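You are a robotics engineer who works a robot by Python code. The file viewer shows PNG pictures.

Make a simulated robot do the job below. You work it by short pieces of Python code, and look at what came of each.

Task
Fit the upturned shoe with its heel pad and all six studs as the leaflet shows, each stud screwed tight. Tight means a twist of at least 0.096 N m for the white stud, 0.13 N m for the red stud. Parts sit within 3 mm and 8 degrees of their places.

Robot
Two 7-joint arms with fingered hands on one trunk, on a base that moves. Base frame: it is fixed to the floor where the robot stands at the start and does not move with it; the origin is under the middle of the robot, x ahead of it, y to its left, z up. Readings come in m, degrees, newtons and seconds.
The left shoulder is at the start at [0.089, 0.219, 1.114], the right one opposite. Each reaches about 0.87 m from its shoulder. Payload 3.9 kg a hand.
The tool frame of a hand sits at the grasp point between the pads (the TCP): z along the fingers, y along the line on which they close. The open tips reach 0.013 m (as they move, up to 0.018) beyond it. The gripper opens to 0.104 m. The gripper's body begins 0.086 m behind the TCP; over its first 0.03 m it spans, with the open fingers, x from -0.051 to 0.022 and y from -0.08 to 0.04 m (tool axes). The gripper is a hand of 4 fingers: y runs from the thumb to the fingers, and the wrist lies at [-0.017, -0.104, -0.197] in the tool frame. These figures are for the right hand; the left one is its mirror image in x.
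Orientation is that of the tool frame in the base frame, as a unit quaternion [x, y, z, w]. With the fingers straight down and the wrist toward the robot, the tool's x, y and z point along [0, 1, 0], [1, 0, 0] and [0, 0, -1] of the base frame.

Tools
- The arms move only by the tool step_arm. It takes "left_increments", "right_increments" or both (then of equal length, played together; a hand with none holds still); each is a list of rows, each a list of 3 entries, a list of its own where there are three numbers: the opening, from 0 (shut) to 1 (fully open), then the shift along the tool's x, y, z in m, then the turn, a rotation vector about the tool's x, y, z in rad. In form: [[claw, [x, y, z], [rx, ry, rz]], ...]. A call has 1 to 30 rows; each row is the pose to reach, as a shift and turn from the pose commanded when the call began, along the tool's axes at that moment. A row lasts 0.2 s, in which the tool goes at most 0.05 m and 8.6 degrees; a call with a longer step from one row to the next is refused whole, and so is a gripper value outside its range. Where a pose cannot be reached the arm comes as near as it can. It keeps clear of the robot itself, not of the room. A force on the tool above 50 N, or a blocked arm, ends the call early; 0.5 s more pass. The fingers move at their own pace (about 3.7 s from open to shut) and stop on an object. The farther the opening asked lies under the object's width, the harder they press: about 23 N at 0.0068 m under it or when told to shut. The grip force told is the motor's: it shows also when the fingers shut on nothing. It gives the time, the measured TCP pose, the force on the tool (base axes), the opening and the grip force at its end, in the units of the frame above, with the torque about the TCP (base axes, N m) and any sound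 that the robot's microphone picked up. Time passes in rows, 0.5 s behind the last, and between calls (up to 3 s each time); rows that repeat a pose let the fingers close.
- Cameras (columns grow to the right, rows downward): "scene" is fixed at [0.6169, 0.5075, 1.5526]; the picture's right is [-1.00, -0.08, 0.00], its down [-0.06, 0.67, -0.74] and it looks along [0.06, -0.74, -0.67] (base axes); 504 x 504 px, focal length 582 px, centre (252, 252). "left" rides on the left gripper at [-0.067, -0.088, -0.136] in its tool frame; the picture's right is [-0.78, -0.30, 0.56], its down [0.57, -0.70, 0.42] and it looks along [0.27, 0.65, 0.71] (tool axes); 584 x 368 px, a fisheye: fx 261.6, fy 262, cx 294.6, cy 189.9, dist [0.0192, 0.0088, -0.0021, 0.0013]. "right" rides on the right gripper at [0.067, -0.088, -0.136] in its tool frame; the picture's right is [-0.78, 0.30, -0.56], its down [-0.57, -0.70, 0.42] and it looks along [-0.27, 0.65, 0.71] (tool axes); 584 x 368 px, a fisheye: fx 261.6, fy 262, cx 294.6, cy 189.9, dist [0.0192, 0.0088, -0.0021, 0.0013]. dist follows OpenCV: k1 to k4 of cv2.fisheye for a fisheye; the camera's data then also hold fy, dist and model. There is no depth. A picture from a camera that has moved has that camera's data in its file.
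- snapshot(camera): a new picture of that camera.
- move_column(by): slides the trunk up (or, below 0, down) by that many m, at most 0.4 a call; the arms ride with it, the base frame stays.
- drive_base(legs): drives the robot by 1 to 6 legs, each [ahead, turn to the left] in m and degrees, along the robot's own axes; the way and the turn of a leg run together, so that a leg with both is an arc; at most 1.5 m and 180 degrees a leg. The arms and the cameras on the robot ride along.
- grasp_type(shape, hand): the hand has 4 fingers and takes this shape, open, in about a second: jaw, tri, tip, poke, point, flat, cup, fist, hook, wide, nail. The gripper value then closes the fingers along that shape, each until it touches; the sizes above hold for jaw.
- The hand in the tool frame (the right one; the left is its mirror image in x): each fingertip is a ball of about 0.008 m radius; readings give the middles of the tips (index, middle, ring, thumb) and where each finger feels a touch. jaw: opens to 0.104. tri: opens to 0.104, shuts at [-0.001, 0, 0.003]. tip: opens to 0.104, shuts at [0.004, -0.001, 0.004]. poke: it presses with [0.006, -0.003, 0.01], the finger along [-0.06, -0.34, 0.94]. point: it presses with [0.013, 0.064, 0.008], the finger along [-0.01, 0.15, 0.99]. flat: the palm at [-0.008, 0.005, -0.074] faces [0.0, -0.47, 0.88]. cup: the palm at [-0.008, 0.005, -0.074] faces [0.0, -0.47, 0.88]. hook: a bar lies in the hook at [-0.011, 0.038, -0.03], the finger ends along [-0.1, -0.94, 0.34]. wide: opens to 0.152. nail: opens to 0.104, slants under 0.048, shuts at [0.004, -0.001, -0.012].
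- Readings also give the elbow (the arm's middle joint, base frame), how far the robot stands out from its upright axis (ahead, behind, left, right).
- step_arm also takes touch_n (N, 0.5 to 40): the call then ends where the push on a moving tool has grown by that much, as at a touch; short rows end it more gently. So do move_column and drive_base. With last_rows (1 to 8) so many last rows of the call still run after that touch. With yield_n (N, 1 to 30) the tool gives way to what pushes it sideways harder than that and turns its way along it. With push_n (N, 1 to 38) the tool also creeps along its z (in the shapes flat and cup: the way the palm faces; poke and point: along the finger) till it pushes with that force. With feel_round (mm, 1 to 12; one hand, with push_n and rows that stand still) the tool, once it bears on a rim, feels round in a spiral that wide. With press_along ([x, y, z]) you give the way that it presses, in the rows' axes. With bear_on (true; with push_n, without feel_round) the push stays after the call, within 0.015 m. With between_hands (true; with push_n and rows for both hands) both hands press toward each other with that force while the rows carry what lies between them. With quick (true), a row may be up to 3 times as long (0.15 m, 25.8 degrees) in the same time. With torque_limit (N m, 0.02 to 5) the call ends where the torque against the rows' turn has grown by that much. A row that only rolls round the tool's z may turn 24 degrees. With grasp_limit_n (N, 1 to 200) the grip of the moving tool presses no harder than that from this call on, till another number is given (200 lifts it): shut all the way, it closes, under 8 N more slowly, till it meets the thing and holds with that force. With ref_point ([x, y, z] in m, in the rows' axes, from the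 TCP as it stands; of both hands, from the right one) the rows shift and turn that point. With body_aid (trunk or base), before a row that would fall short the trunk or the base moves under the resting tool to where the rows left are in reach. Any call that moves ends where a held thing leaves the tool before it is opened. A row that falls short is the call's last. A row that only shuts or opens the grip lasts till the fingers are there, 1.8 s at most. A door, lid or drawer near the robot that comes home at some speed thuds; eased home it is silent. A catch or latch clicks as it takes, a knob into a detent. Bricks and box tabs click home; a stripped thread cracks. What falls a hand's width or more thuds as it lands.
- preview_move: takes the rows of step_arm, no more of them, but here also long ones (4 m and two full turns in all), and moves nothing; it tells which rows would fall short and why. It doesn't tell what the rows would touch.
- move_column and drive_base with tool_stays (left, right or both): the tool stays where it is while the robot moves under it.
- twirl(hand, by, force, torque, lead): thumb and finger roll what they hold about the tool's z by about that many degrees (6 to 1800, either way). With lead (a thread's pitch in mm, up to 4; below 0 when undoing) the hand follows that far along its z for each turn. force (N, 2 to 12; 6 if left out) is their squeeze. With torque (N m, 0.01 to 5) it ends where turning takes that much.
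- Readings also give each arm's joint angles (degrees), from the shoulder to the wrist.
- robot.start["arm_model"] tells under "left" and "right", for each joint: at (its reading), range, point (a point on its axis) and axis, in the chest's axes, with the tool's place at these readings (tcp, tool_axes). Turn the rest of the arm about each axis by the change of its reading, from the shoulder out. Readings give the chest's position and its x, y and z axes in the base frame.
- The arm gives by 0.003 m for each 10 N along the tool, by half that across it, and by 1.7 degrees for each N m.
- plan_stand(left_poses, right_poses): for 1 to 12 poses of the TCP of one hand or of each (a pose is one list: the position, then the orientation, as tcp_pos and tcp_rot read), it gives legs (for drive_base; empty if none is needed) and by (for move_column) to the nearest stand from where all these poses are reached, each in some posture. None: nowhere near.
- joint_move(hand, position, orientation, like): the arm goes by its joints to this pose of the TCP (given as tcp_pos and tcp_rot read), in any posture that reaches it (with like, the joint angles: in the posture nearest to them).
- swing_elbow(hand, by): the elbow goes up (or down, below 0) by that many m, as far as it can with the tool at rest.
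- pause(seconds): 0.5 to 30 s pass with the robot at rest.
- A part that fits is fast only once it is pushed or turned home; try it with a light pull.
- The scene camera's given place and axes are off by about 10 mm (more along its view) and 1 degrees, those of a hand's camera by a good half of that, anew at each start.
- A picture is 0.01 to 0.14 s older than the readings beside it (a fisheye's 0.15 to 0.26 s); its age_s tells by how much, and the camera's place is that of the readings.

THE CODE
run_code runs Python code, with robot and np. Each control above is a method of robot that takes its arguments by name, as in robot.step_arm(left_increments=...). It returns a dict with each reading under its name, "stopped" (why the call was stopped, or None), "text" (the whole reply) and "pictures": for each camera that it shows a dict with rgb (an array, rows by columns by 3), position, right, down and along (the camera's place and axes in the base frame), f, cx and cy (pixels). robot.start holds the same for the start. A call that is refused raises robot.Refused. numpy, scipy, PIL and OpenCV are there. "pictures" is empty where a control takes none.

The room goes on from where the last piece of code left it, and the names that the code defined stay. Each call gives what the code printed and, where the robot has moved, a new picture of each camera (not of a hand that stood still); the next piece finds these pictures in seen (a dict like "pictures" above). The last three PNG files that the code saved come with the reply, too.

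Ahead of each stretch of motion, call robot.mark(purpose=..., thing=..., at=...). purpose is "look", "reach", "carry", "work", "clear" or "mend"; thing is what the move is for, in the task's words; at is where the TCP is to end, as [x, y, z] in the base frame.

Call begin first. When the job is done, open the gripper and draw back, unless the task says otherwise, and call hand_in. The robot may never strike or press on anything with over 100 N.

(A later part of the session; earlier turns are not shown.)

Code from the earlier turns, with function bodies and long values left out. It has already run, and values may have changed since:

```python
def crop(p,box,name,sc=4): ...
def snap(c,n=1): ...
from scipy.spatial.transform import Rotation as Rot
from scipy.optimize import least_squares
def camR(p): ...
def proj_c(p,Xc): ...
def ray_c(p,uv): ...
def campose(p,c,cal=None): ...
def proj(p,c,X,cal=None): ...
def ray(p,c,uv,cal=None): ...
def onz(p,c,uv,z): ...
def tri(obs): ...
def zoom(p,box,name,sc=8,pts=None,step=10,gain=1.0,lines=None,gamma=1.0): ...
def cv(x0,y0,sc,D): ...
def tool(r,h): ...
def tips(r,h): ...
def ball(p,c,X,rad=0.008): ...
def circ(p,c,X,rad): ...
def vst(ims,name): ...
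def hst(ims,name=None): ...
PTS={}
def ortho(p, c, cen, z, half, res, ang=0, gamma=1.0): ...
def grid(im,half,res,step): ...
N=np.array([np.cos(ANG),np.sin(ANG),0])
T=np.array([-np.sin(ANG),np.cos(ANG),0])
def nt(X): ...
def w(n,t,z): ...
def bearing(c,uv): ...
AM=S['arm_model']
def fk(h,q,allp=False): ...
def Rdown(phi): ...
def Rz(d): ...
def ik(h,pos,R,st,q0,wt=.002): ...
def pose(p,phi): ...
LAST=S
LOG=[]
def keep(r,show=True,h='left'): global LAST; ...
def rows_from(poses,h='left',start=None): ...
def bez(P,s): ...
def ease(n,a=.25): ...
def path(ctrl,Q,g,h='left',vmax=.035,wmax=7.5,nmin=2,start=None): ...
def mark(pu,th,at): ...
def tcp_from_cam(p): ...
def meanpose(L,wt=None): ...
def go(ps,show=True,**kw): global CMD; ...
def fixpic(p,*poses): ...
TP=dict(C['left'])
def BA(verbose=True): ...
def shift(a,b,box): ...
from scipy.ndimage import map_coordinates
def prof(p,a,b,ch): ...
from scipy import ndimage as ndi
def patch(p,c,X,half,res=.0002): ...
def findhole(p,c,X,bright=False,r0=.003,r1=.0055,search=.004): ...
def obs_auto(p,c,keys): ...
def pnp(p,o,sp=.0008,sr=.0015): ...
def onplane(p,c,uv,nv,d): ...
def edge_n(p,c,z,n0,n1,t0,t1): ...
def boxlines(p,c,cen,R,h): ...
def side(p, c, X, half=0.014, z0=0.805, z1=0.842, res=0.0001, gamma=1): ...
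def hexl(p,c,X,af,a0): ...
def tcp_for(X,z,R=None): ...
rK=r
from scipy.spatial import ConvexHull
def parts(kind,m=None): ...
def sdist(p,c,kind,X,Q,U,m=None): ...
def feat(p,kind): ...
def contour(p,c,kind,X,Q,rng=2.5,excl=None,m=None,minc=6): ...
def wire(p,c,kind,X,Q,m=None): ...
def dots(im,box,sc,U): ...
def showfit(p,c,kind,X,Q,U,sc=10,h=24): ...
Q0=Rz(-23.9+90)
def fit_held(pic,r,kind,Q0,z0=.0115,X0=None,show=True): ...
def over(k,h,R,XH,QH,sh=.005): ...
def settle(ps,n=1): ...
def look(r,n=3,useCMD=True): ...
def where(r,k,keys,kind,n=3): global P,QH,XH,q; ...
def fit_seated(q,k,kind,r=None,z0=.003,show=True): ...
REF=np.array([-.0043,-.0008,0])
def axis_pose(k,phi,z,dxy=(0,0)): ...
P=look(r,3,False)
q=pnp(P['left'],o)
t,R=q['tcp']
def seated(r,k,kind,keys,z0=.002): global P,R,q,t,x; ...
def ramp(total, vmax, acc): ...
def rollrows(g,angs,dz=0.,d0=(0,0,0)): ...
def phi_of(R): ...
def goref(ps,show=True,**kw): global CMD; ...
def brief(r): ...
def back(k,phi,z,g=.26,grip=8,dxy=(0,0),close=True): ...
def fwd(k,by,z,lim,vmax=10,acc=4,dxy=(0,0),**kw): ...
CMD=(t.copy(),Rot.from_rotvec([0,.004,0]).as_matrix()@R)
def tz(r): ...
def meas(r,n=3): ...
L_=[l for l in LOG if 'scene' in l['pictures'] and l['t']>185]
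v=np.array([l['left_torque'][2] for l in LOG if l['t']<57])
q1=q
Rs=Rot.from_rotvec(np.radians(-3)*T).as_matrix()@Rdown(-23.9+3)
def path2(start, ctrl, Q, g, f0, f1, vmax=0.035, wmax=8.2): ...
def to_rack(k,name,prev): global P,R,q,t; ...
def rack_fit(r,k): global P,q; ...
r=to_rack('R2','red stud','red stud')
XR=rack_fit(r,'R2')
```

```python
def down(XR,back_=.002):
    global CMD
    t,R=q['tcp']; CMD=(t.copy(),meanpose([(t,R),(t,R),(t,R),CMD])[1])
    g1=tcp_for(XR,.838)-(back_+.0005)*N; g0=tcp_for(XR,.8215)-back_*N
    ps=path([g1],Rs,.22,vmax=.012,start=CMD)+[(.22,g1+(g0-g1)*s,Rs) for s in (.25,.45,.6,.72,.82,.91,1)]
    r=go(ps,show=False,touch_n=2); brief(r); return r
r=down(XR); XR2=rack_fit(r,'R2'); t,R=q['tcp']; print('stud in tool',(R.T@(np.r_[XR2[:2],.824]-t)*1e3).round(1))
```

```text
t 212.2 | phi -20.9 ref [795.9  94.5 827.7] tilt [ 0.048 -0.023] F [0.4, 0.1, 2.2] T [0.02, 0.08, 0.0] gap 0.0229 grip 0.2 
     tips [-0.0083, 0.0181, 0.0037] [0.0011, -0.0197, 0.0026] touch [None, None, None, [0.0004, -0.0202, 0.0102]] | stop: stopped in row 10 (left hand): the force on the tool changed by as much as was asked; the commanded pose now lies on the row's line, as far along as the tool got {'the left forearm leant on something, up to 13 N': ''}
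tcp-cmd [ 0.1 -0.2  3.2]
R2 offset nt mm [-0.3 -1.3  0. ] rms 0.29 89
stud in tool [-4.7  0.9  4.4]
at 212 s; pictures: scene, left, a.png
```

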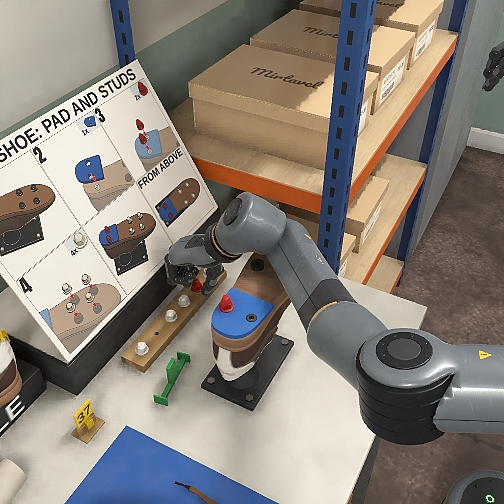

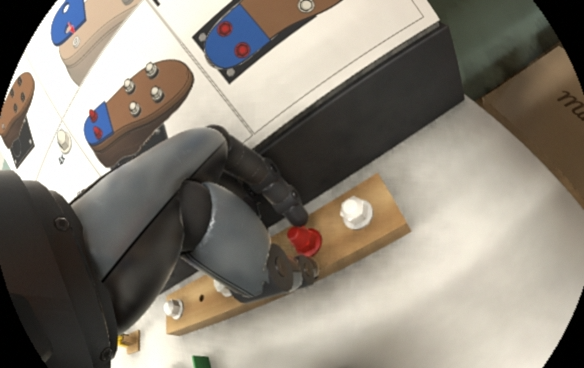

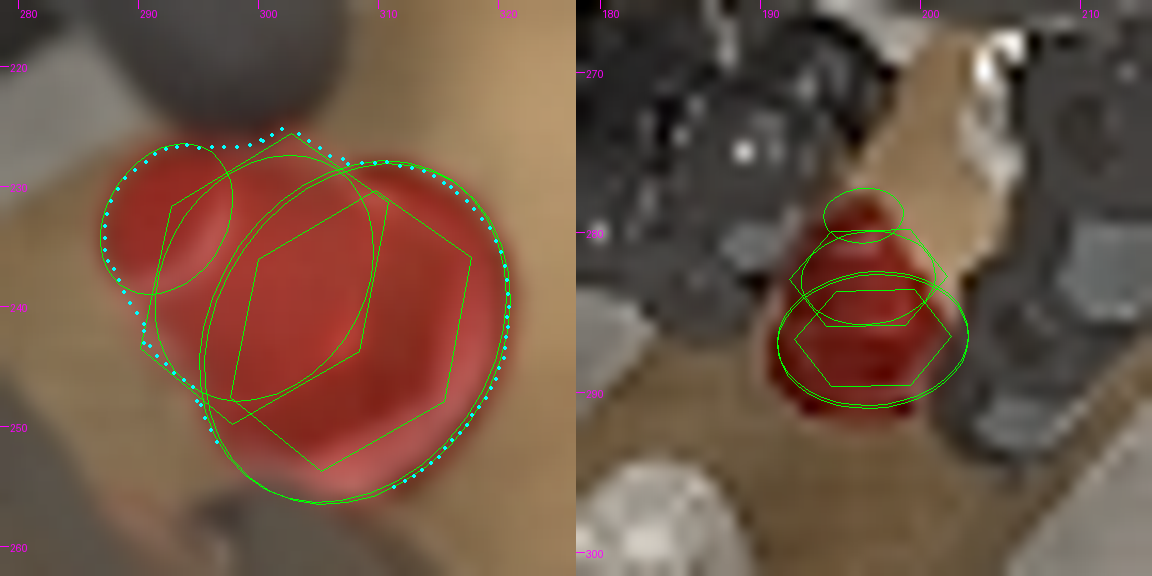

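```python
print(r['text'][-500:]); print(r['left_joint angles'],r['left_elbow'])
rLean=r; PLean=P
def armpts(qj,st=st):
    C=Rz(st[2]); c=np.array([st[0],st[1],st[3]]); m=AM['left']; R=np.eye(3); t=np.zeros(3); ps=[];ax=[]
    for i in range(7):
        a=np.array(m['axis'][i]); a=a/np.linalg.norm(a); p=np.array(m['point'][i]); ps.append(c+C@(R@p+t)); ax.append(C@R@a)
        Ri=Rot.from_rotvec(a*np.radians(qj[i]-m['at'][i])).as_matrix(); t=R@(p-Ri@p)+t; R=R@Ri
    return np.array(ps),np.array(ax)
for nm,rr in [('now',r),('R1',rK)]:
    ps_,ax=armpts(rr['left_joint angles']); print(nm); [print('  ',i,nt(ps_[i]).round(3),nt(ax[i]).round(2)) for i in range(3,7)]
ps_,ax=armpts(r['left_joint angles'])
PR=snap('right',4)
ln=lambda p,c:[proj(p,c,ps_[3:]),proj(p,c,np.array([ps_[5]-.05*ax[5],ps_[5]+.1*ax[5]]))]
zoom(PR,(55,0,215,110),'a.png',7,gamma=.7,lines=ln(PR,'right'))
zoom(P['scene'],(150,170,400,400),'b.png',4,gamma=.8,lines=ln(P['scene'],'scene'))
```

```text
tool's z of: [70.0, -60.0]
the left forearm leant on something, up to 13 N
trunk travel left (down, up): [-0.555, 0.385]
robot x, y, heading: [0.0373, -0.0078, -24.5]
stands out: [0.802, 0.235, 0.384, 0.579]
chest position: [0.038, -0.007, 1.1014]
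chest axes: [[0.9105, -0.4135, 0.0002], [0.4135, 0.9105, -0.0001], [-0.0001, 0.0002, 1.0]]
stopped in row 10 (left hand): the force on the tool changed by as much as was asked; the commanded pose now lies on the row's line, as far along as the tool got
[71.8, 37.5, -77.2, 72.3, 45.6, -56.5, 67.9] [0.4966, 0.1282, 1.0616]
now
   3 [0.4   0.317 1.057] [-0.23  0.08 -0.97]
   4 [0.491 0.256 1.03 ] [-0.64  0.74  0.22]
   5 [0.681 0.11  1.017] [-0.69 -0.42 -0.59]
   6 [0.716 0.112 0.975] [-0.64 -0.03  0.76]
R1
   3 [0.364 0.369 1.017] [-0.24 -0.21 -0.95]
   4 [0.467 0.325 1.001] [-0.79  0.61  0.06]
   5 [0.683 0.224 1.019] [-0.55 -0.66 -0.51]
   6 [0.718 0.228 0.976] [-0.64 -0.07  0.77]
at 212 s; pictures: a.png, b.png
```

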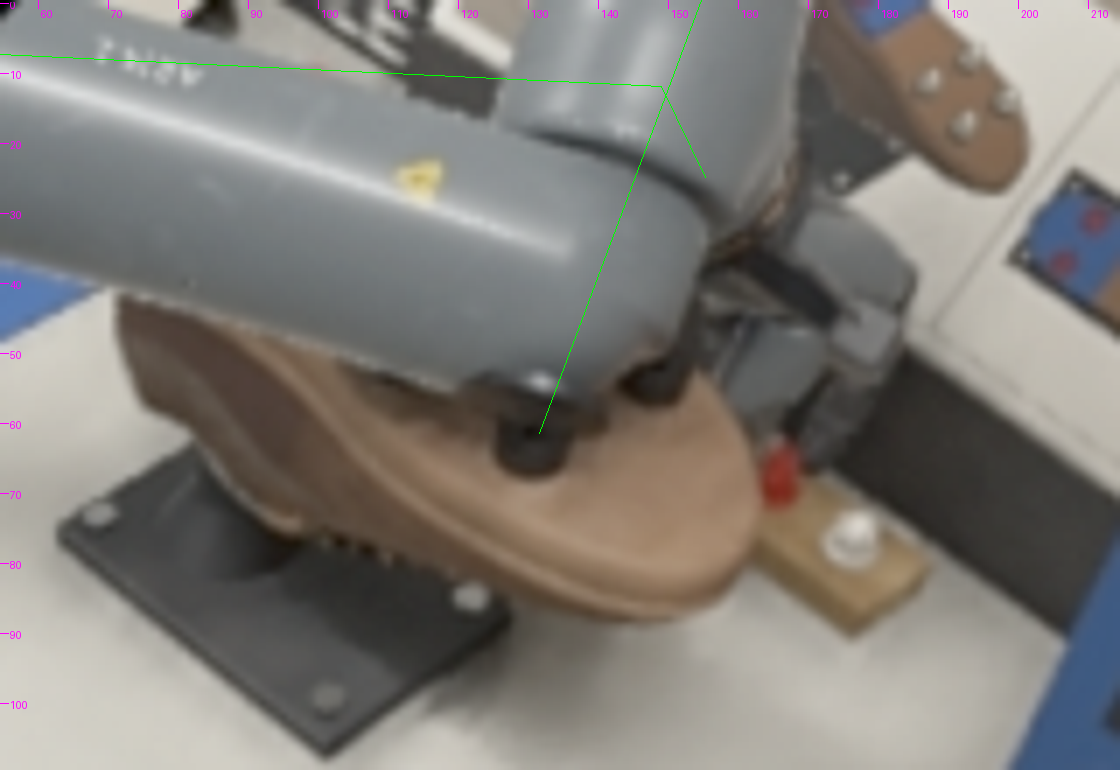

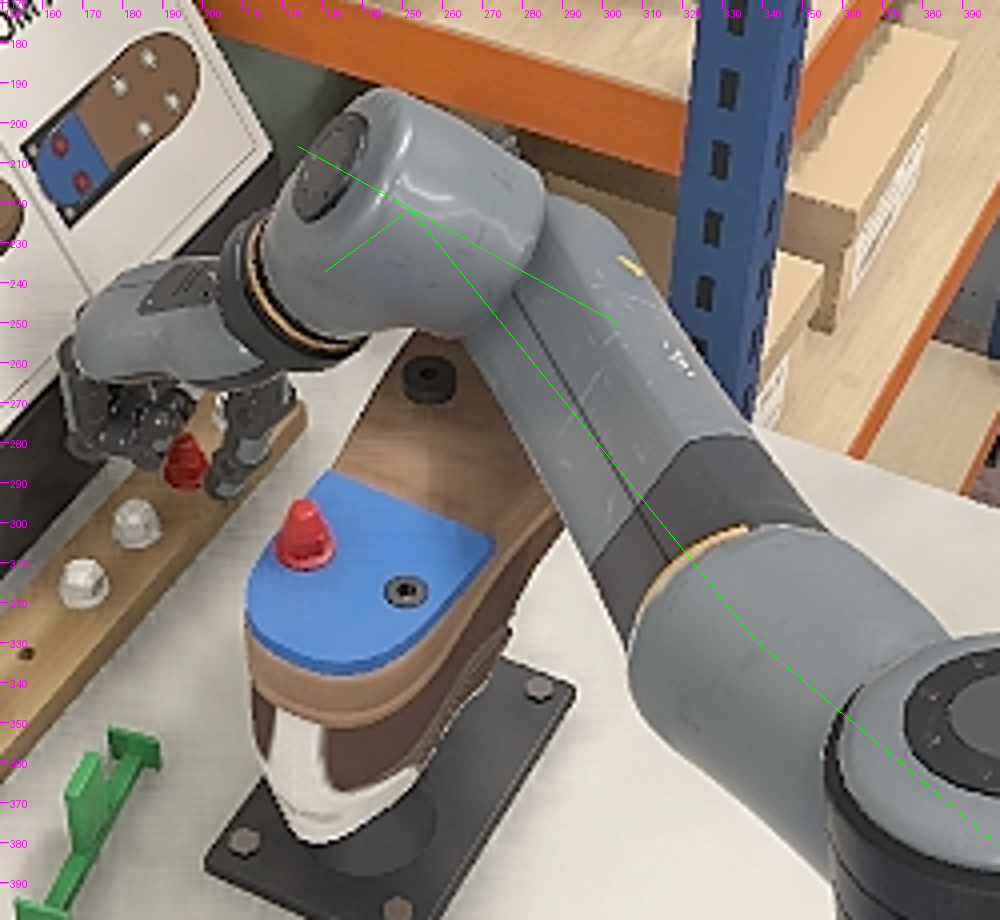

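```python
t,R=q['tcp']; CMD=(t.copy(),Rs)
p=t+[0,0,.001]+.001*N
r=go([(.22,p,Rs),(0.,p,Rs),(0.,p,Rs)],show=False,grasp_limit_n=8); brief(r)
mark('carry','red stud',axis_pose('H2',20,.967)[0])
if r['left_gripper_force']>4:
    r=go([(0.,CMD[0]+[0,0,z],Rs) for z in [.002,.006,.013,.021,.027]],show=False); brief(r)
    P=look(r); XH,QH,im=fit_held(P['left'],r,'R',Rs.T@Q0); im.save('a.png')
```

```text
t 213.6 | phi -20.8 ref [795.8  93.5 829.4] tilt [ 0.05  -0.024] F [0.0, -0.5, -0.2] T [-0.03, 0.02, -0.02] gap 0.0164 grip 8.5 
     tips [-0.0086, 0.011, 0.0033] [0.0013, -0.0186, 0.0025] touch [[-0.0074, 0.0067, 0.0044], None, None, [0.0068, -0.02, 0.0115]] | stop: stopped in row 2 (left hand): the held thing left the tool; the commanded pose is now the measured one {}
t 215.3 | phi -20.9 ref [796.5  92.7 856.6] tilt [ 0.051 -0.025] F [0.7, 0.5, -0.4] T [0.0, -0.03, 0.06] gap 0.0134 grip 7.9 
     tips [-0.0082, 0.0088, 0.0028] [0.0007, -0.0147, 0.0018] touch [[-0.0053, 0.0049, 0.0027], None, None, [-0.0013, -0.0095, 0.0021]] | stop: None {'the left forearm leant on something, up to 5 N': ''}
held base [-2.8 -2.  11.1] axis(down) [-0.    -0.047  0.999] rot [ -0.3   0.6 -14.5] sd [0.3 0.5 0.9] [1.2 1.1 4.9] rms 0.32 65 prior [ 1.4  2.  -0.4]
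at 215 s; pictures: scene, left, a.png
```

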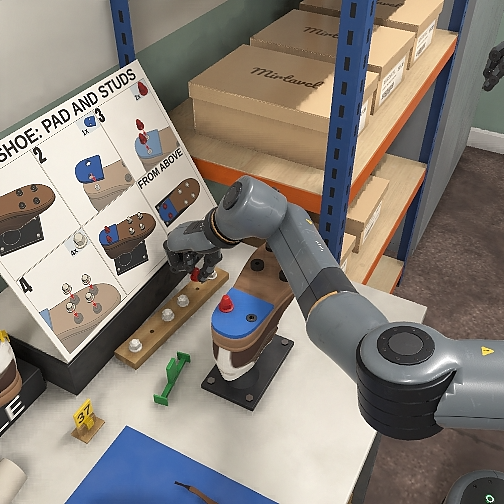

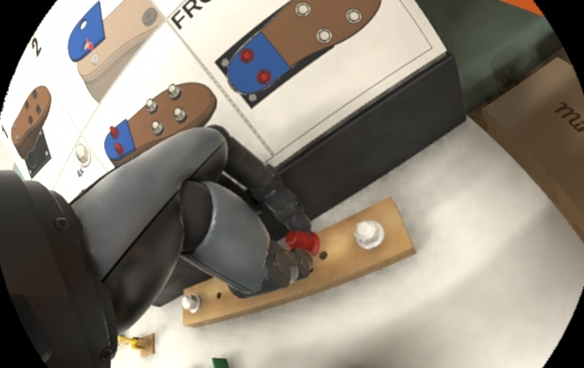

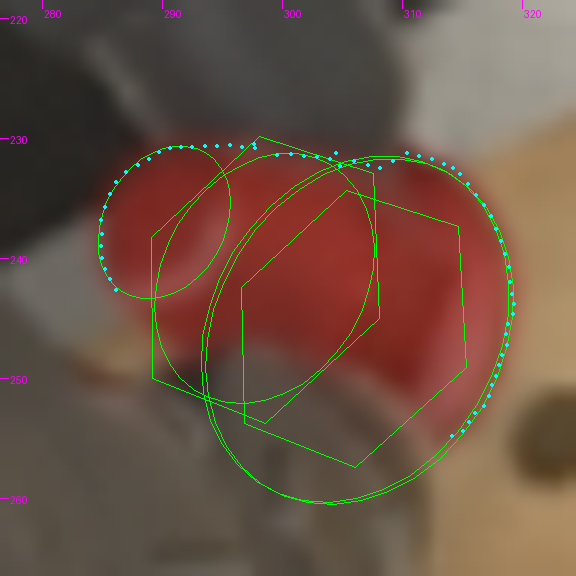

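```python
def visible(q,keys):
    out=[]
    for k in keys:
        u,v=proj(q,'left',PTS[k])[0]
        if 12<v<356 and np.hypot(u-294,v-190)<275 and (u>318 or (u>240 and v<145)): out.append(k)
    return out
def obs_auto(p,c,keys):
    o={}
    for k in keys:
        X,s=findhole(p,c,PTS[k],True,.0055,.008,.005) if k[0]=='b' else findhole(p,c,PTS[k],search=.005)
        good=s>22 and np.linalg.norm(X-PTS[k])<.0048
        if good: o[k]=tuple(proj(p,c,X)[0])
        print(k,((X-PTS[k])*1e3).round(1)[:2],round(float(s)),'' if good else 'x',end='; ')
    print(); return o
FREE=['H2','F1','F2','F3','F4','b1','b2']
def carry(k,phi,kind):
    global CMD
    CMD=(P['left']['tcp'][0].copy(),CMD[1]); Q=Rdown(phi); tg=over(k,.023,Q,XH,QH)
    ps=settle(path2(CMD,[[CMD[0][0],CMD[0][1],1.02],tg+.02*N+[0,0,.05],tg],Q,0.,.2,.92,vmax=.03))
    r=go(ps,show=False); brief(r); return r
def hover_check(r,k,kind):
    global P,q,XH,QH,t,R,CMD
    P=look(r,3,False); XH,QH,im=fit_held(P['left'],r,kind,QH,X0=XH)
    o=obs_auto(P['left'],'left',visible(P['left'],FREE)); q=pnp(P['left'],o); t,R=q['tcp']; print('actual-cmd',((t-CMD[0])*1e3).round(1))
    print('tip off',((t+R@(XH-QH[:,2]*.006)-PTS[k])*1e3).round(1),'world tilt',(R@QH[:,2])[:2].round(3))
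    hst([im,showfit(P['scene'],'scene',kind,t+R@XH,R@QH,[],16,18)],'a.png')
    zoom(P['left'],(270,110,570,368),'b.png',3,o.values(),gamma=.8)
r=carry('H2',41,'R'); hover_check(r,'H2','R')
```

```text
t 218.3 | phi 41.1 ref [624.5 222.  984.9] tilt [ 0.003 -0.008] F [-1.0, 0.5, 0.4] T [0.05, 0.03, 0.01] gap 0.0135 grip 8.3 
     tips [-0.008, 0.0103, 0.0025] [0.0007, -0.0147, 0.0018] touch [[-0.0057, 0.0051, 0.0026], None, None, [-0.0001, -0.0086, 0.0032]] | stop: None {}
held base [-3.6 -3.5 11.7] axis(down) [-0.139 -0.15   0.979] rot [  6.8  -6.9 -11.7] sd [0.4 0.5 0.6] [2.1 2.2 3.9] rms 0.45 57 prior [2.  0.2 0.2]
H2 [-2.5 -0.7] 166 ; F1 [-3.1 -0.3] 21 x; F3 [-2.9  0.5] 44 ; b1 [2.5 4.3] -1 x; b2 [-3.1 -3.9] 7 x; 
pnp [ 2.54 -0.26  0.95] [ 0.02 -0.03  0.13] res px [-0.5  0.1  0.4 -0.3]
actual-cmd [ 2.6 -0.3  0.9]
tip off [ 2.1 -3.1 17.5] world tilt [0.018 0.21 ]
at 218 s; pictures: scene, left, a.png, b.png
```

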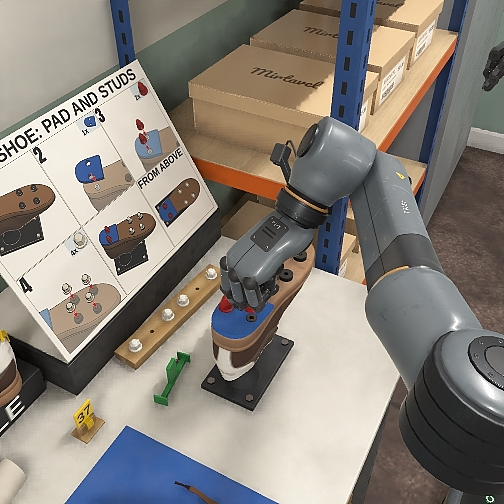

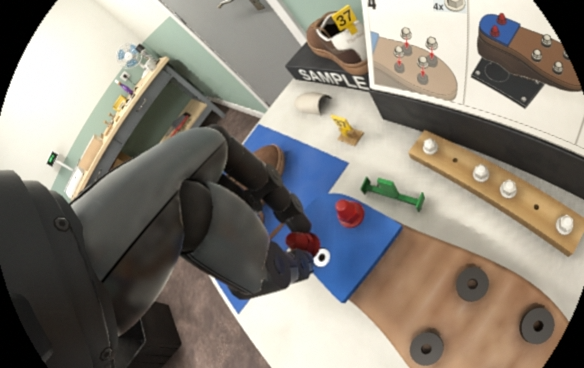

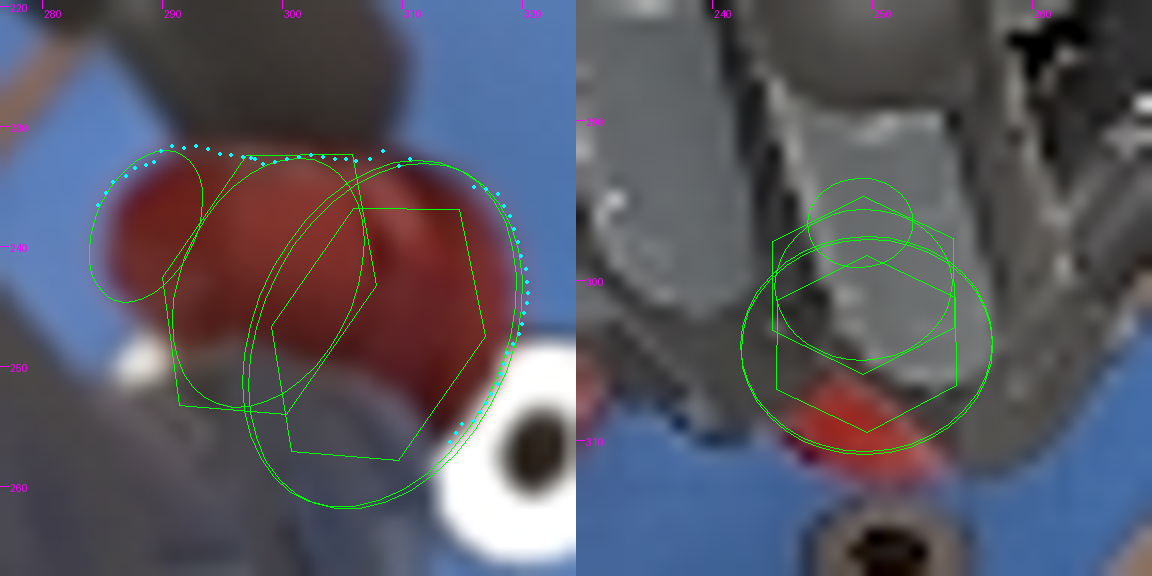

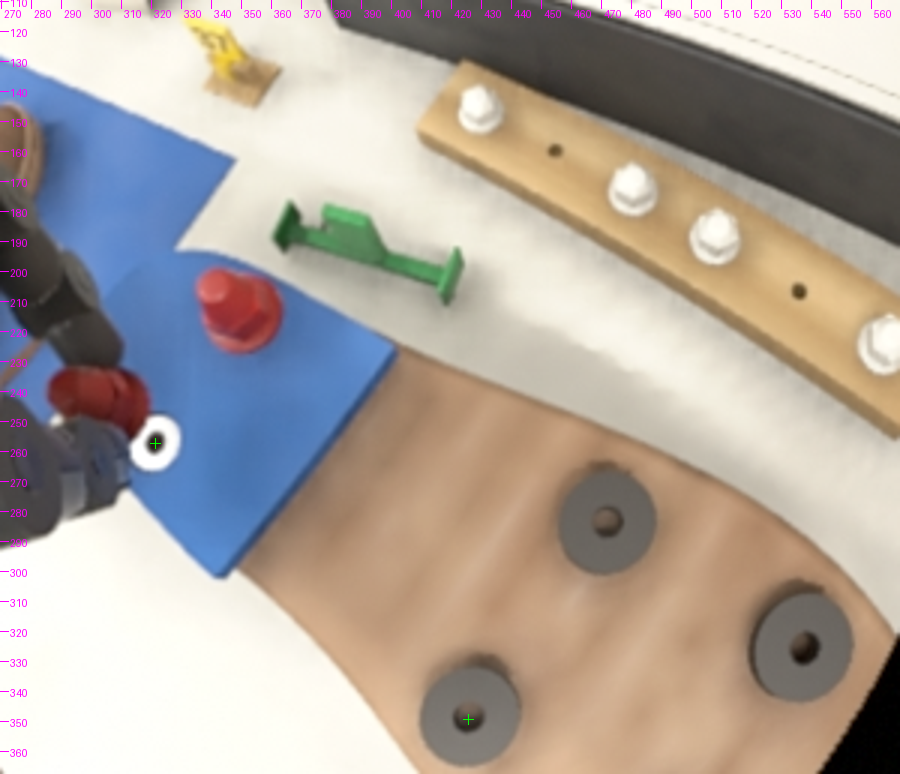

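```python
def contour(p,c,kind,X,Q,rng=2.5,excl=None,m=None,minc=6):
    a3=p['rgb'].astype(np.float32); out=[]
    f=(a3[...,0]-a3[...,1])/(a3.sum(-1)+20) if kind=='R' else a3.min(-1)
    for a,b in parts(kind,m):
        uv=proj(p,c,X+np.r_[a,b]@Q.T); V=uv[ConvexHull(uv).vertices]; V=np.r_[V,V[:1]]
        for p0,p1 in zip(V[:-1],V[1:]):
            d=p1-p0; l=np.linalg.norm(d); n=np.array([d[1],-d[0]])/l; k=max(1,int(round(l)))
            for s in (np.arange(k)+.5)/k: out.append((p0+s*d,n))
    U=np.array([a for a,b in out]); Nn=np.array([b for a,b in out]); ok=sdist(p,c,kind,X,Q,U,m)>-.05
    res=[]; s=np.arange(-rng,rng+.01,.1)
    for u,n in zip(U[ok],Nn[ok]):
        if excl is not None and excl(u): continue
        P=u+s[:,None]*n; sm=lambda im:np.gradient(map_coordinates(im,[P[:,1],P[:,0]],order=3,prefilter=False),.1)
        g=np.sqrt(sum(sm(a3[...,j])**2 for j in range(3))); df=-sm(f); sc=g*np.sqrt(np.maximum(df,0)); i=sc.argmax()
        if 0<i<len(s)-1 and g[i]>minc: res.append(P[i])
    return np.array(res)
Pold=P
XH=np.array([-.003,-.003,.0115]); QH=Rs.T@Q0
hover_check(r,'H2','R'); print(shift(Pold['left'],P['left'],(330,190,370,230)), P['left']['all'][0]['position']-Pold['left']['all'][0]['position'])
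x,im=fit_seated(q,'H1','R',None,z0=.0015); im.save('c.png')
```

```text
held base [-2.  -1.9 11.5] axis(down) [0.056 0.025 0.998] rot [ -4.9   3.3 -17.2] sd [0.3 0.4 0.7] [1. 1. 4.] rms 0.36 60 prior [ 1.6  0.  -0. ]
H2 [-2.5 -0.7] 167 ; F1 [-3.1 -0.3] 21 x; F3 [-2.9  0.5] 44 ; b1 [ 4.9 -0.9] -1 x; b2 [-3.1 -3.9] 7 x; 
pnp [ 2.54 -0.26  0.95] [ 0.02 -0.03  0.13] res px [-0.5  0.1  0.4 -0.3]
actual-cmd [ 2.6 -0.3  0.9]
tip off [ 2.2  0.8 17.6] world tilt [ 0.015 -0.052]
[0. 0.] [0. 0. 0.]
H1 seated fit mm [ 0.11 -0.13  0.24 23.4 ] cost 0.219 89
at 218 s; pictures: a.png, b.png, c.png
```

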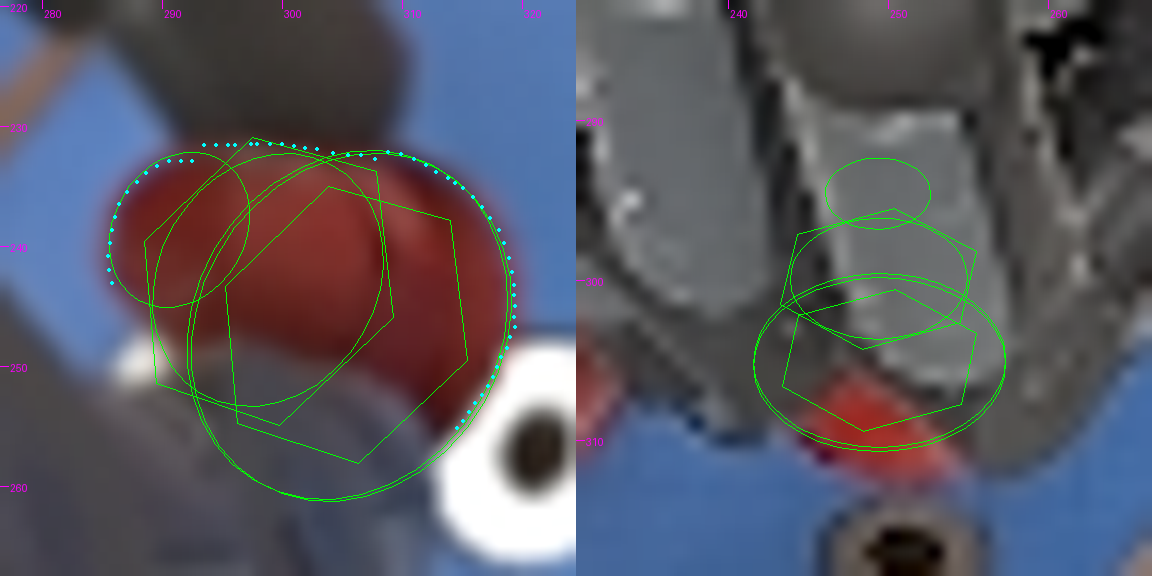

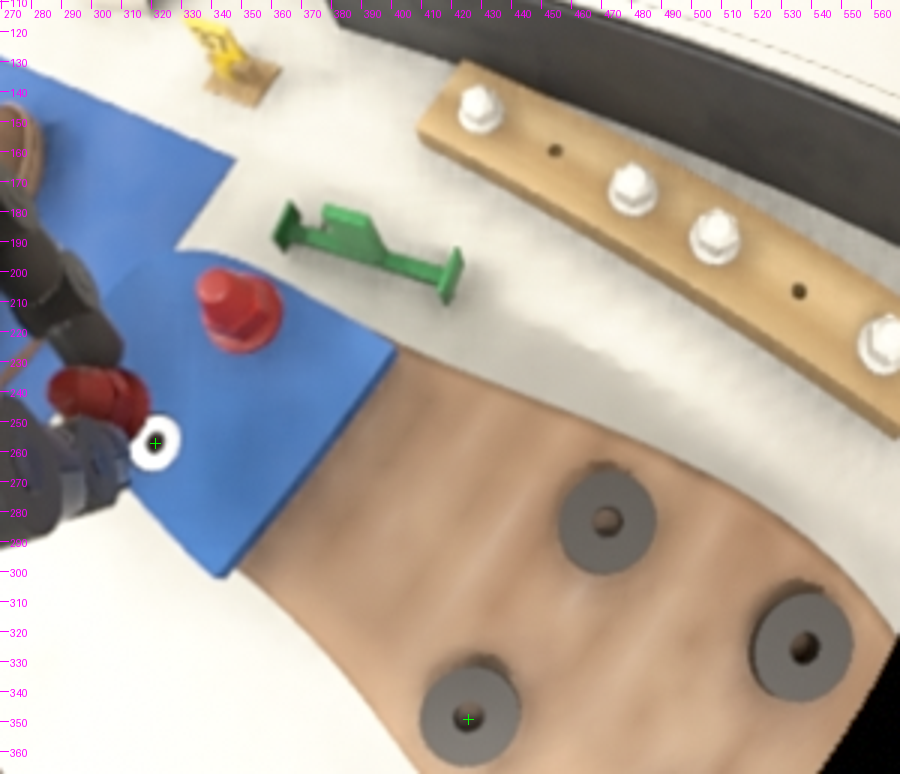

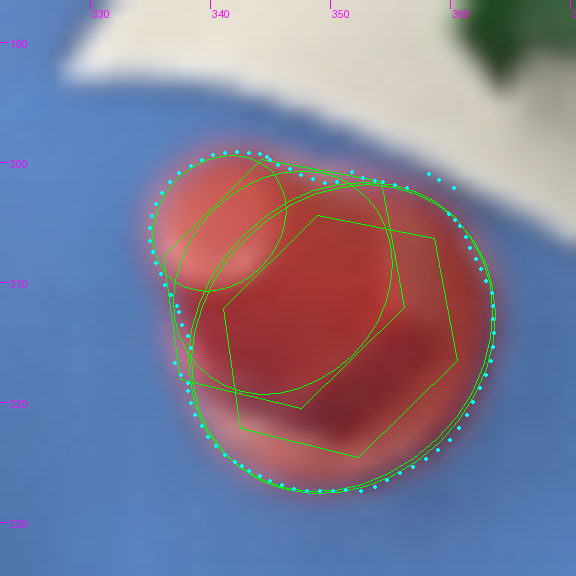

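```python
r=go([(0.,CMD[0]-[0,0,z],CMD[1]) for z in (.003,.005,.006,.0062)],show=False); brief(r)
def visible(q,keys):
    out=[]
    for k in keys:
        u,v=proj(q,'left',PTS[k])[0]
        if k[0]=='b' and nt(q['position'])[0]>.602: continue
        if 8<v<360 and np.hypot(u-294,v-190)<290 and (u>324 or (u>240 and v<145)): out.append(k)
    return out
hover_check(r,'H2','R')
PR=snap('right',4); zoom(PR,(60,0,130,60),'c.png',10,gamma=.7)
```

```text
t 219.5 | phi 41.1 ref [624.2 223.  977.1] tilt [ 0.003 -0.008] F [0.3, -0.1, 1.0] T [-0.01, -0.01, 0.06] gap 0.0135 grip 8.1 
     tips [-0.008, 0.0103, 0.0025] [0.0007, -0.0147, 0.0018] touch [[-0.006, 0.006, 0.0031], None, None, [0.0, -0.0088, 0.0022]] | stop: None {}
held base [-2.4 -2.7 10.9] axis(down) [0.055 0.002 0.998] rot [ 0.9 -0.2 -7.7] sd [0.3 0.5 0.9] [1.1 1.  3.2] rms 0.43 62 prior [ 1.1 -0.7 -0.6]
F1 [-1.1 -0.9] 23 ; F2 [-1.3 -1.1] 55 ; F3 [-1.5 -0.1] 44 ; 
pnp [ 1.14  0.55 -1.37] [ 0.04 -0.01  0.07] res px [-0.4 -0.1 -0.1  0.   0.5  0. ]
actual-cmd [ 0.8  0.3 -2.9]
tip off [-0.   0.4  8.2] world tilt [ 0.033 -0.036]
at 219 s; pictures: scene, left, a.png, b.png, c.png
```

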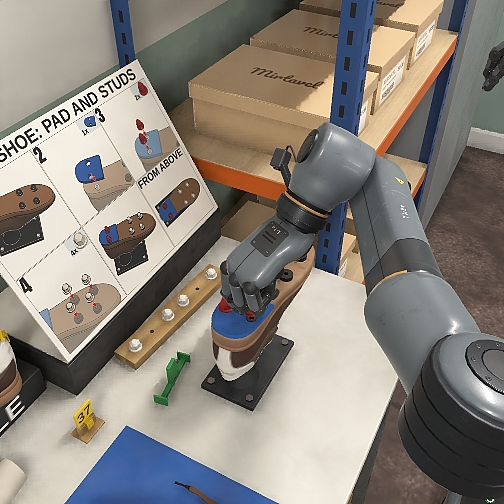

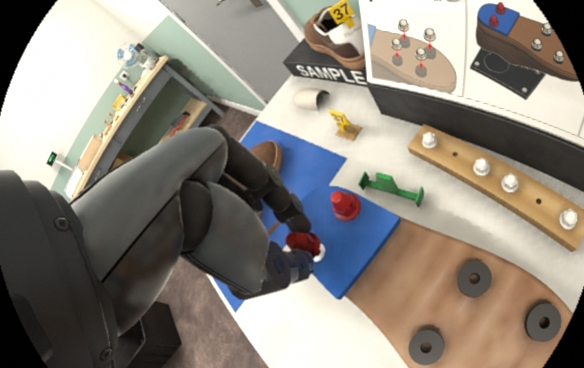

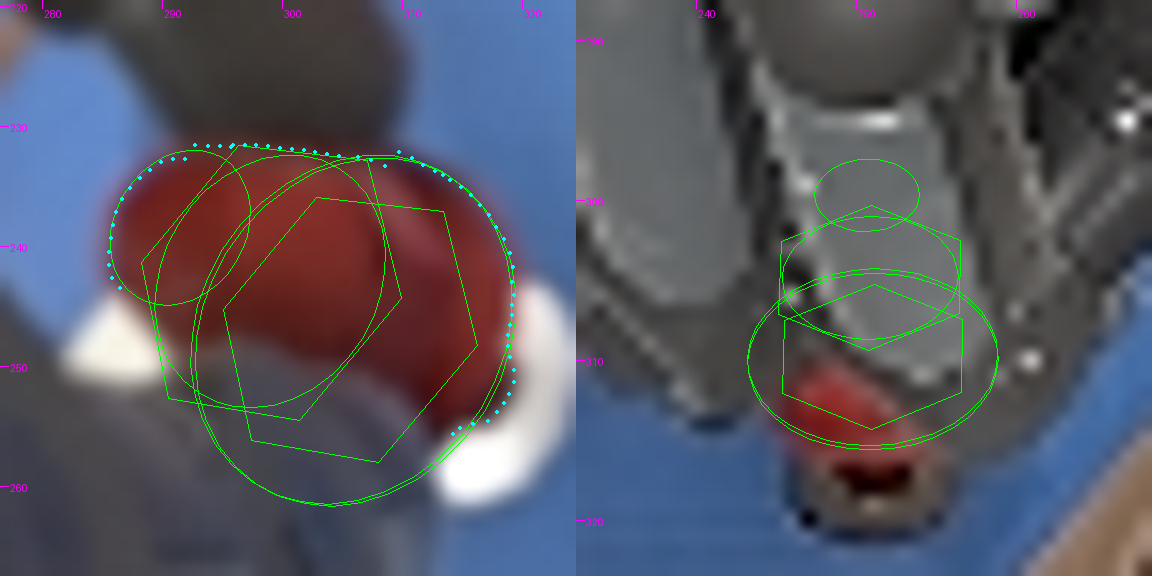

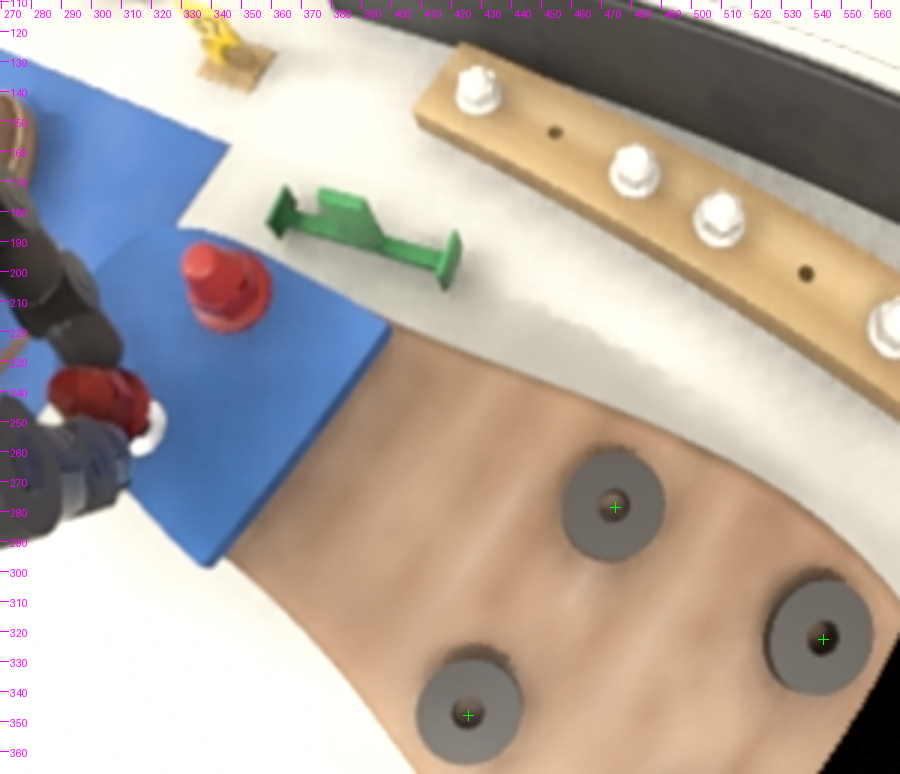

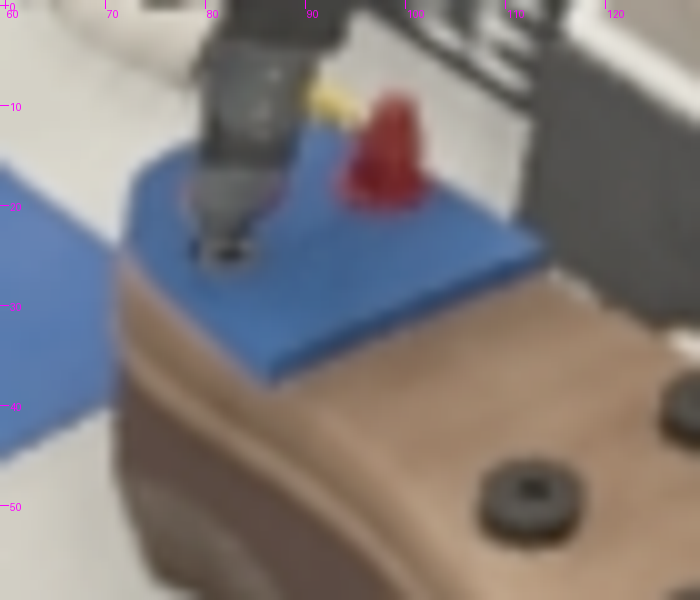

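```python
def insert(k,corr=None):
    global CMD
    CMD=(t.copy(),CMD[1]); e=t+R@(XH-QH[:,2]*.006)-PTS[k]
    if corr is not None: e[:2]=corr
    h=(t+R@XH-PTS[k])[2]; base=t-np.r_[e[:2],h]
    hs=[z for z in (.017,.013,.0105,.0085,.007,.0055,.004,.0025,.0015) if z<h-.0015]
    r=go([(0.,base+[0,0,z],CMD[1]) for z in hs],show=False,touch_n=1.5); brief(r); return r
r=insert('H2',(0,.0003))
t,R=where(r,'H2',visible(q,['F1','F2','F3','F4']),'R')
```

```text
t 221.2 | phi 41.1 ref [624.2 222.8 967.5] tilt [ 0.003 -0.008] F [-0.1, -0.2, 0.0] T [0.0, 0.0, 0.03] gap 0.0115 grip 8.5 
     tips [-0.0076, 0.0099, 0.004] [0.0008, -0.0161, 0.0031] touch [[-0.0063, 0.0043, 0.0041], None, None, [-0.0014, -0.0098, 0.0027]] | stop: stopped in row 6 (left hand): the force on the tool changed by as much as was asked; the commanded pose now lies on the row's line, as far along as the tool got {}
F1 [-1.3 -0.3] 20 x; F2 [-1.5 -0.5] 53 ; F3 [-1.9  0.5] 44 ; 
pnp [ 1.49 -0.23 -1.63] [ 0.04 -0.01  0.02] res px [-0.2  0.1  0.3 -0.2]
held base [-2.9 -3.5 10.6] axis(down) [ 0.017 -0.022  1.   ] rot [ 1.4 -2.2  1.6] sd [0.3 0.4 0.8] [1.1 1.2 3. ] rms 0.38 65 prior [ 0.5 -0.3 -0.9]
flange base vs socket (n,t,z) mm [ 0.4 -1.   4.8] tilt [0.02  0.017 1.   ] tcp [ 0.6599 -0.0459  0.9664]
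at 221 s; pictures: scene, left, a.png
```

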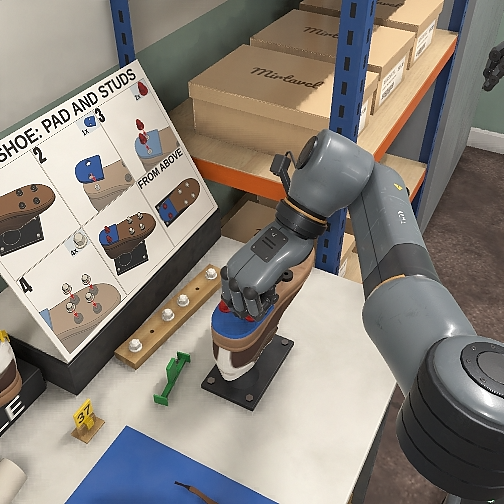

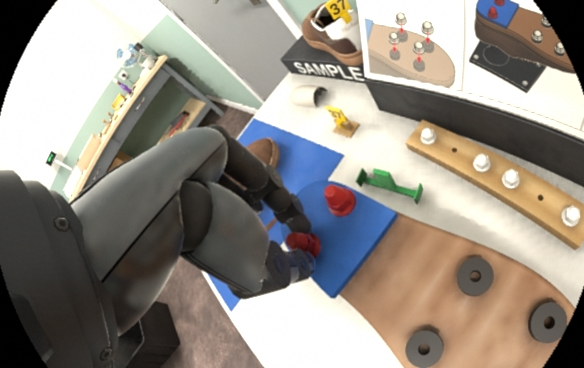

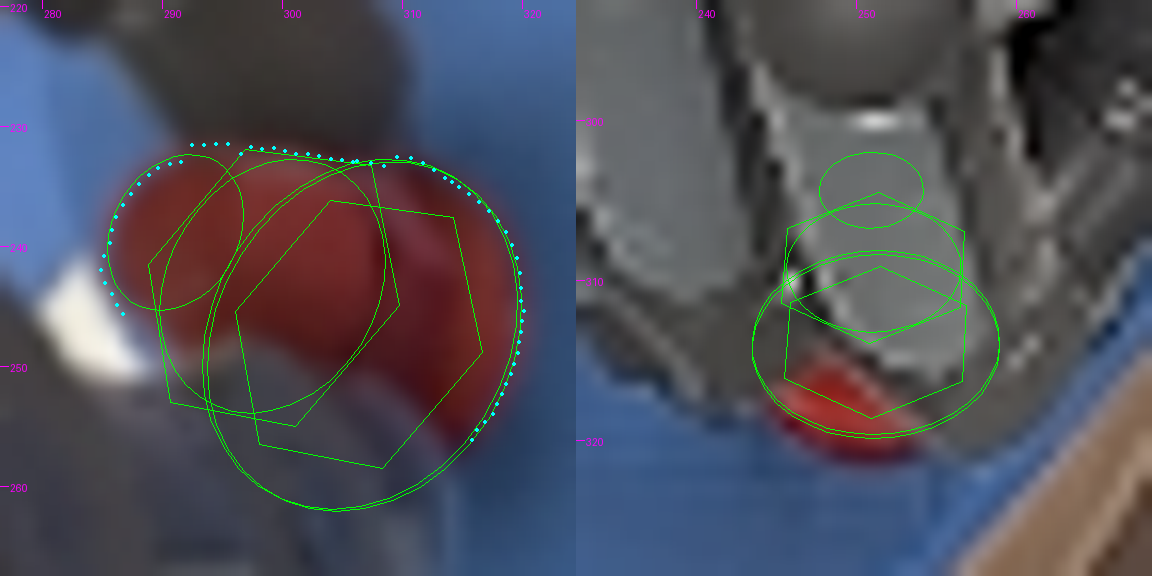

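```python
def start_thread(k,name,by=165):
    global CMD,REF
    mark('work',name,axis_pose(k,-100,.9645)[0])
    ft=np.array(LAST['left_fingertips']); mid=(ft[0]+ft[3])/2; ref=np.r_[(mid[:2]+XH[:2])/2,0]
    r=robot.step_arm(left_increments=rollrows(0.,np.r_[0,ramp(by,11,4)]),push_n=2.5,ref_point=[float(v) for v in ref],torque_limit=.1); keep(r,False); brief(r)
    if r['stopped']: return r
    r=robot.step_arm(left_increments=[[0.,[0,0,-z],[0,0,0]] for z in [.0008,.0016,.0016,.0016]]); keep(r,False); brief(r)
    return r
r=start_thread('H2','red stud')
P=look(r,1,False)
t,R=where(r,'H2',visible(P['left'],['F1','F2','F3','F4','b1','b2']),'R')
```

```text
t 225.1 | phi -123.6 ref [620.2 220.2 967.9] tilt [ 0.005 -0.01 ] F [1.2, 3.2, 3.0] T [0.02, -0.01, 0.01] gap 0.0114 grip 8.2 
     tips [-0.0083, 0.0099, 0.0029] [0.0007, -0.0171, 0.0036] touch [[-0.0059, 0.0039, 0.0038], None, None, [-0.0011, -0.0113, 0.0023]] | stop: None {}
t 226.1 | phi -123.9 ref [620.1 219.8 967.9] tilt [ 0.002 -0.007] F [-0.56, 3.39, 1.03] T [-0.03, -0.04, 0.01] gap 0.0126 grip 7.3 
     tips [-0.0073, 0.0077, 0.0028] [0.0007, -0.0171, 0.0036] touch [[-0.0062, 0.0032, 0.0036], None, None, [0.0002, -0.0112, 0.0029]] | stop: None {}
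b1 [-1.1 -0.1] 92 ; b2 [-1.3 -0.1] 72 ; 
pnp [ 0.99  0.05 -0.09] [ 0.   -0.03  0.01] res px [ 0.   0.  -0.1  0.1]
held base [-4.1 -4.7 10.2] axis(down) [ 0.    -0.04   0.999] rot [ 1.  -0.8 -4.1] sd [0.3 0.5 0.9] [1.2 1.2 3. ] rms 0.22 68 prior [-1.2  0.4 -1.3]
flange base vs socket (n,t,z) mm [-1.4  1.8  6.7] tilt [-0.013 -0.033  0.999] tcp [ 0.6595 -0.0533  0.968 ]
at 226 s; pictures: scene, left, a.png
```

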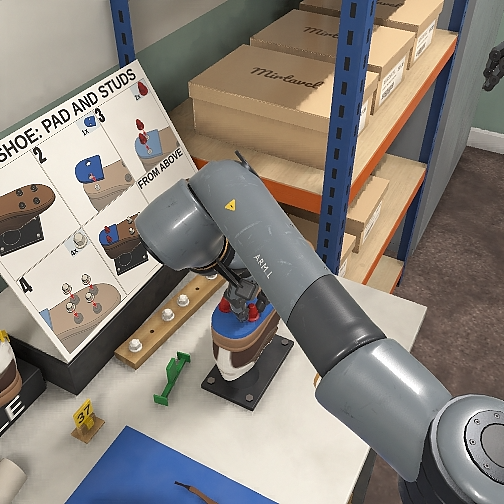

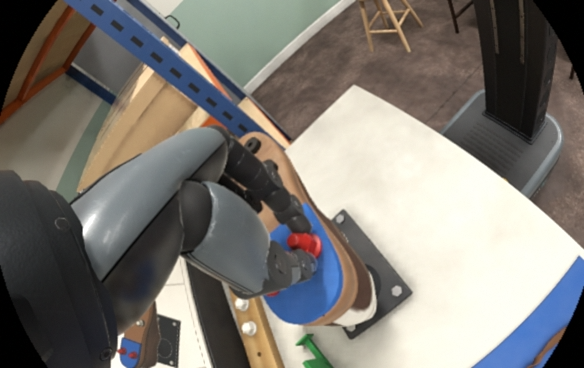

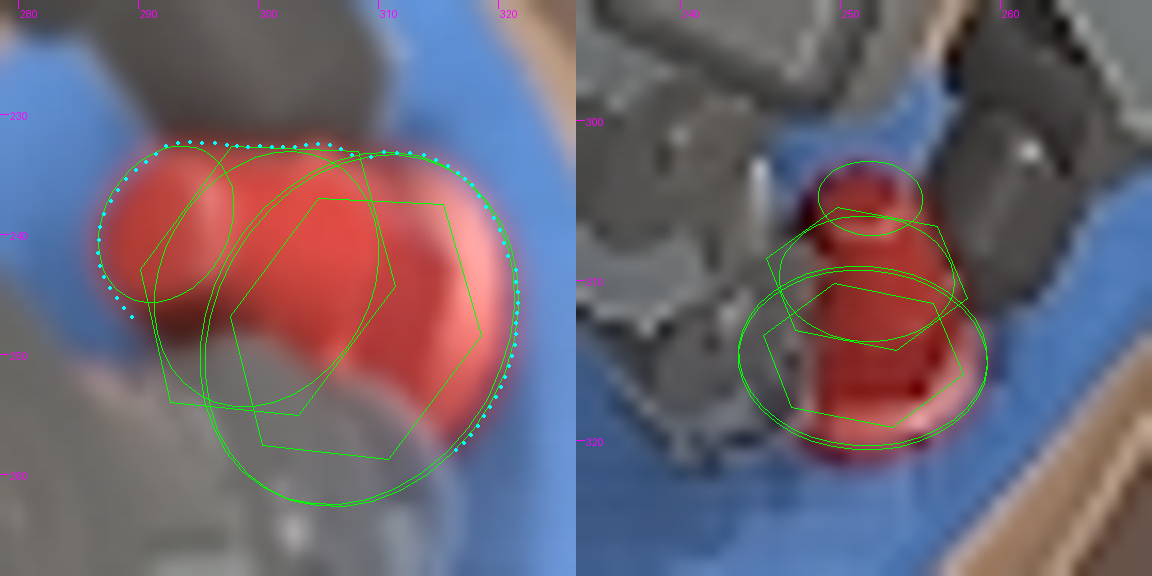

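```python
REF=np.array([-.004,-.002,0]); P1=P
def sync(r,gain=1.):
    global CMD
    t,R=tool(r,'left'); m=meanpose([(t,R),CMD],[gain,1-gain+1e-9]); CMD=m
CMD=(t.copy(),R)
p,Q=axis_pose('H2',-124,t[2]+.0012); print((p-t)*1e3)
r=goref([(0.,p,Q)]*4)
P=look(r,2,False)
hst([zoom(a['scene'],(230,295,270,330),None,14) for a in (P1,P)],'c.png')
```

```text
[1.96791568 0.04696826 1.2       ]
t 226.9 | phi -124.2 ref [621.1 221.4 968.1] tilt [-0.004 -0.001] F [-3.48, 2.87, -1.46] T [-0.02, 0.01, -0.03] gap 0.013 grip 7.8 
     tips [-0.0072, 0.0095, 0.0026] [0.001, -0.0166, 0.0019] touch [[-0.0061, 0.0039, 0.0028], None, None, [0.0001, -0.0097, 0.0016]] | stop: None {}
at 227 s; pictures: scene, c.png
```

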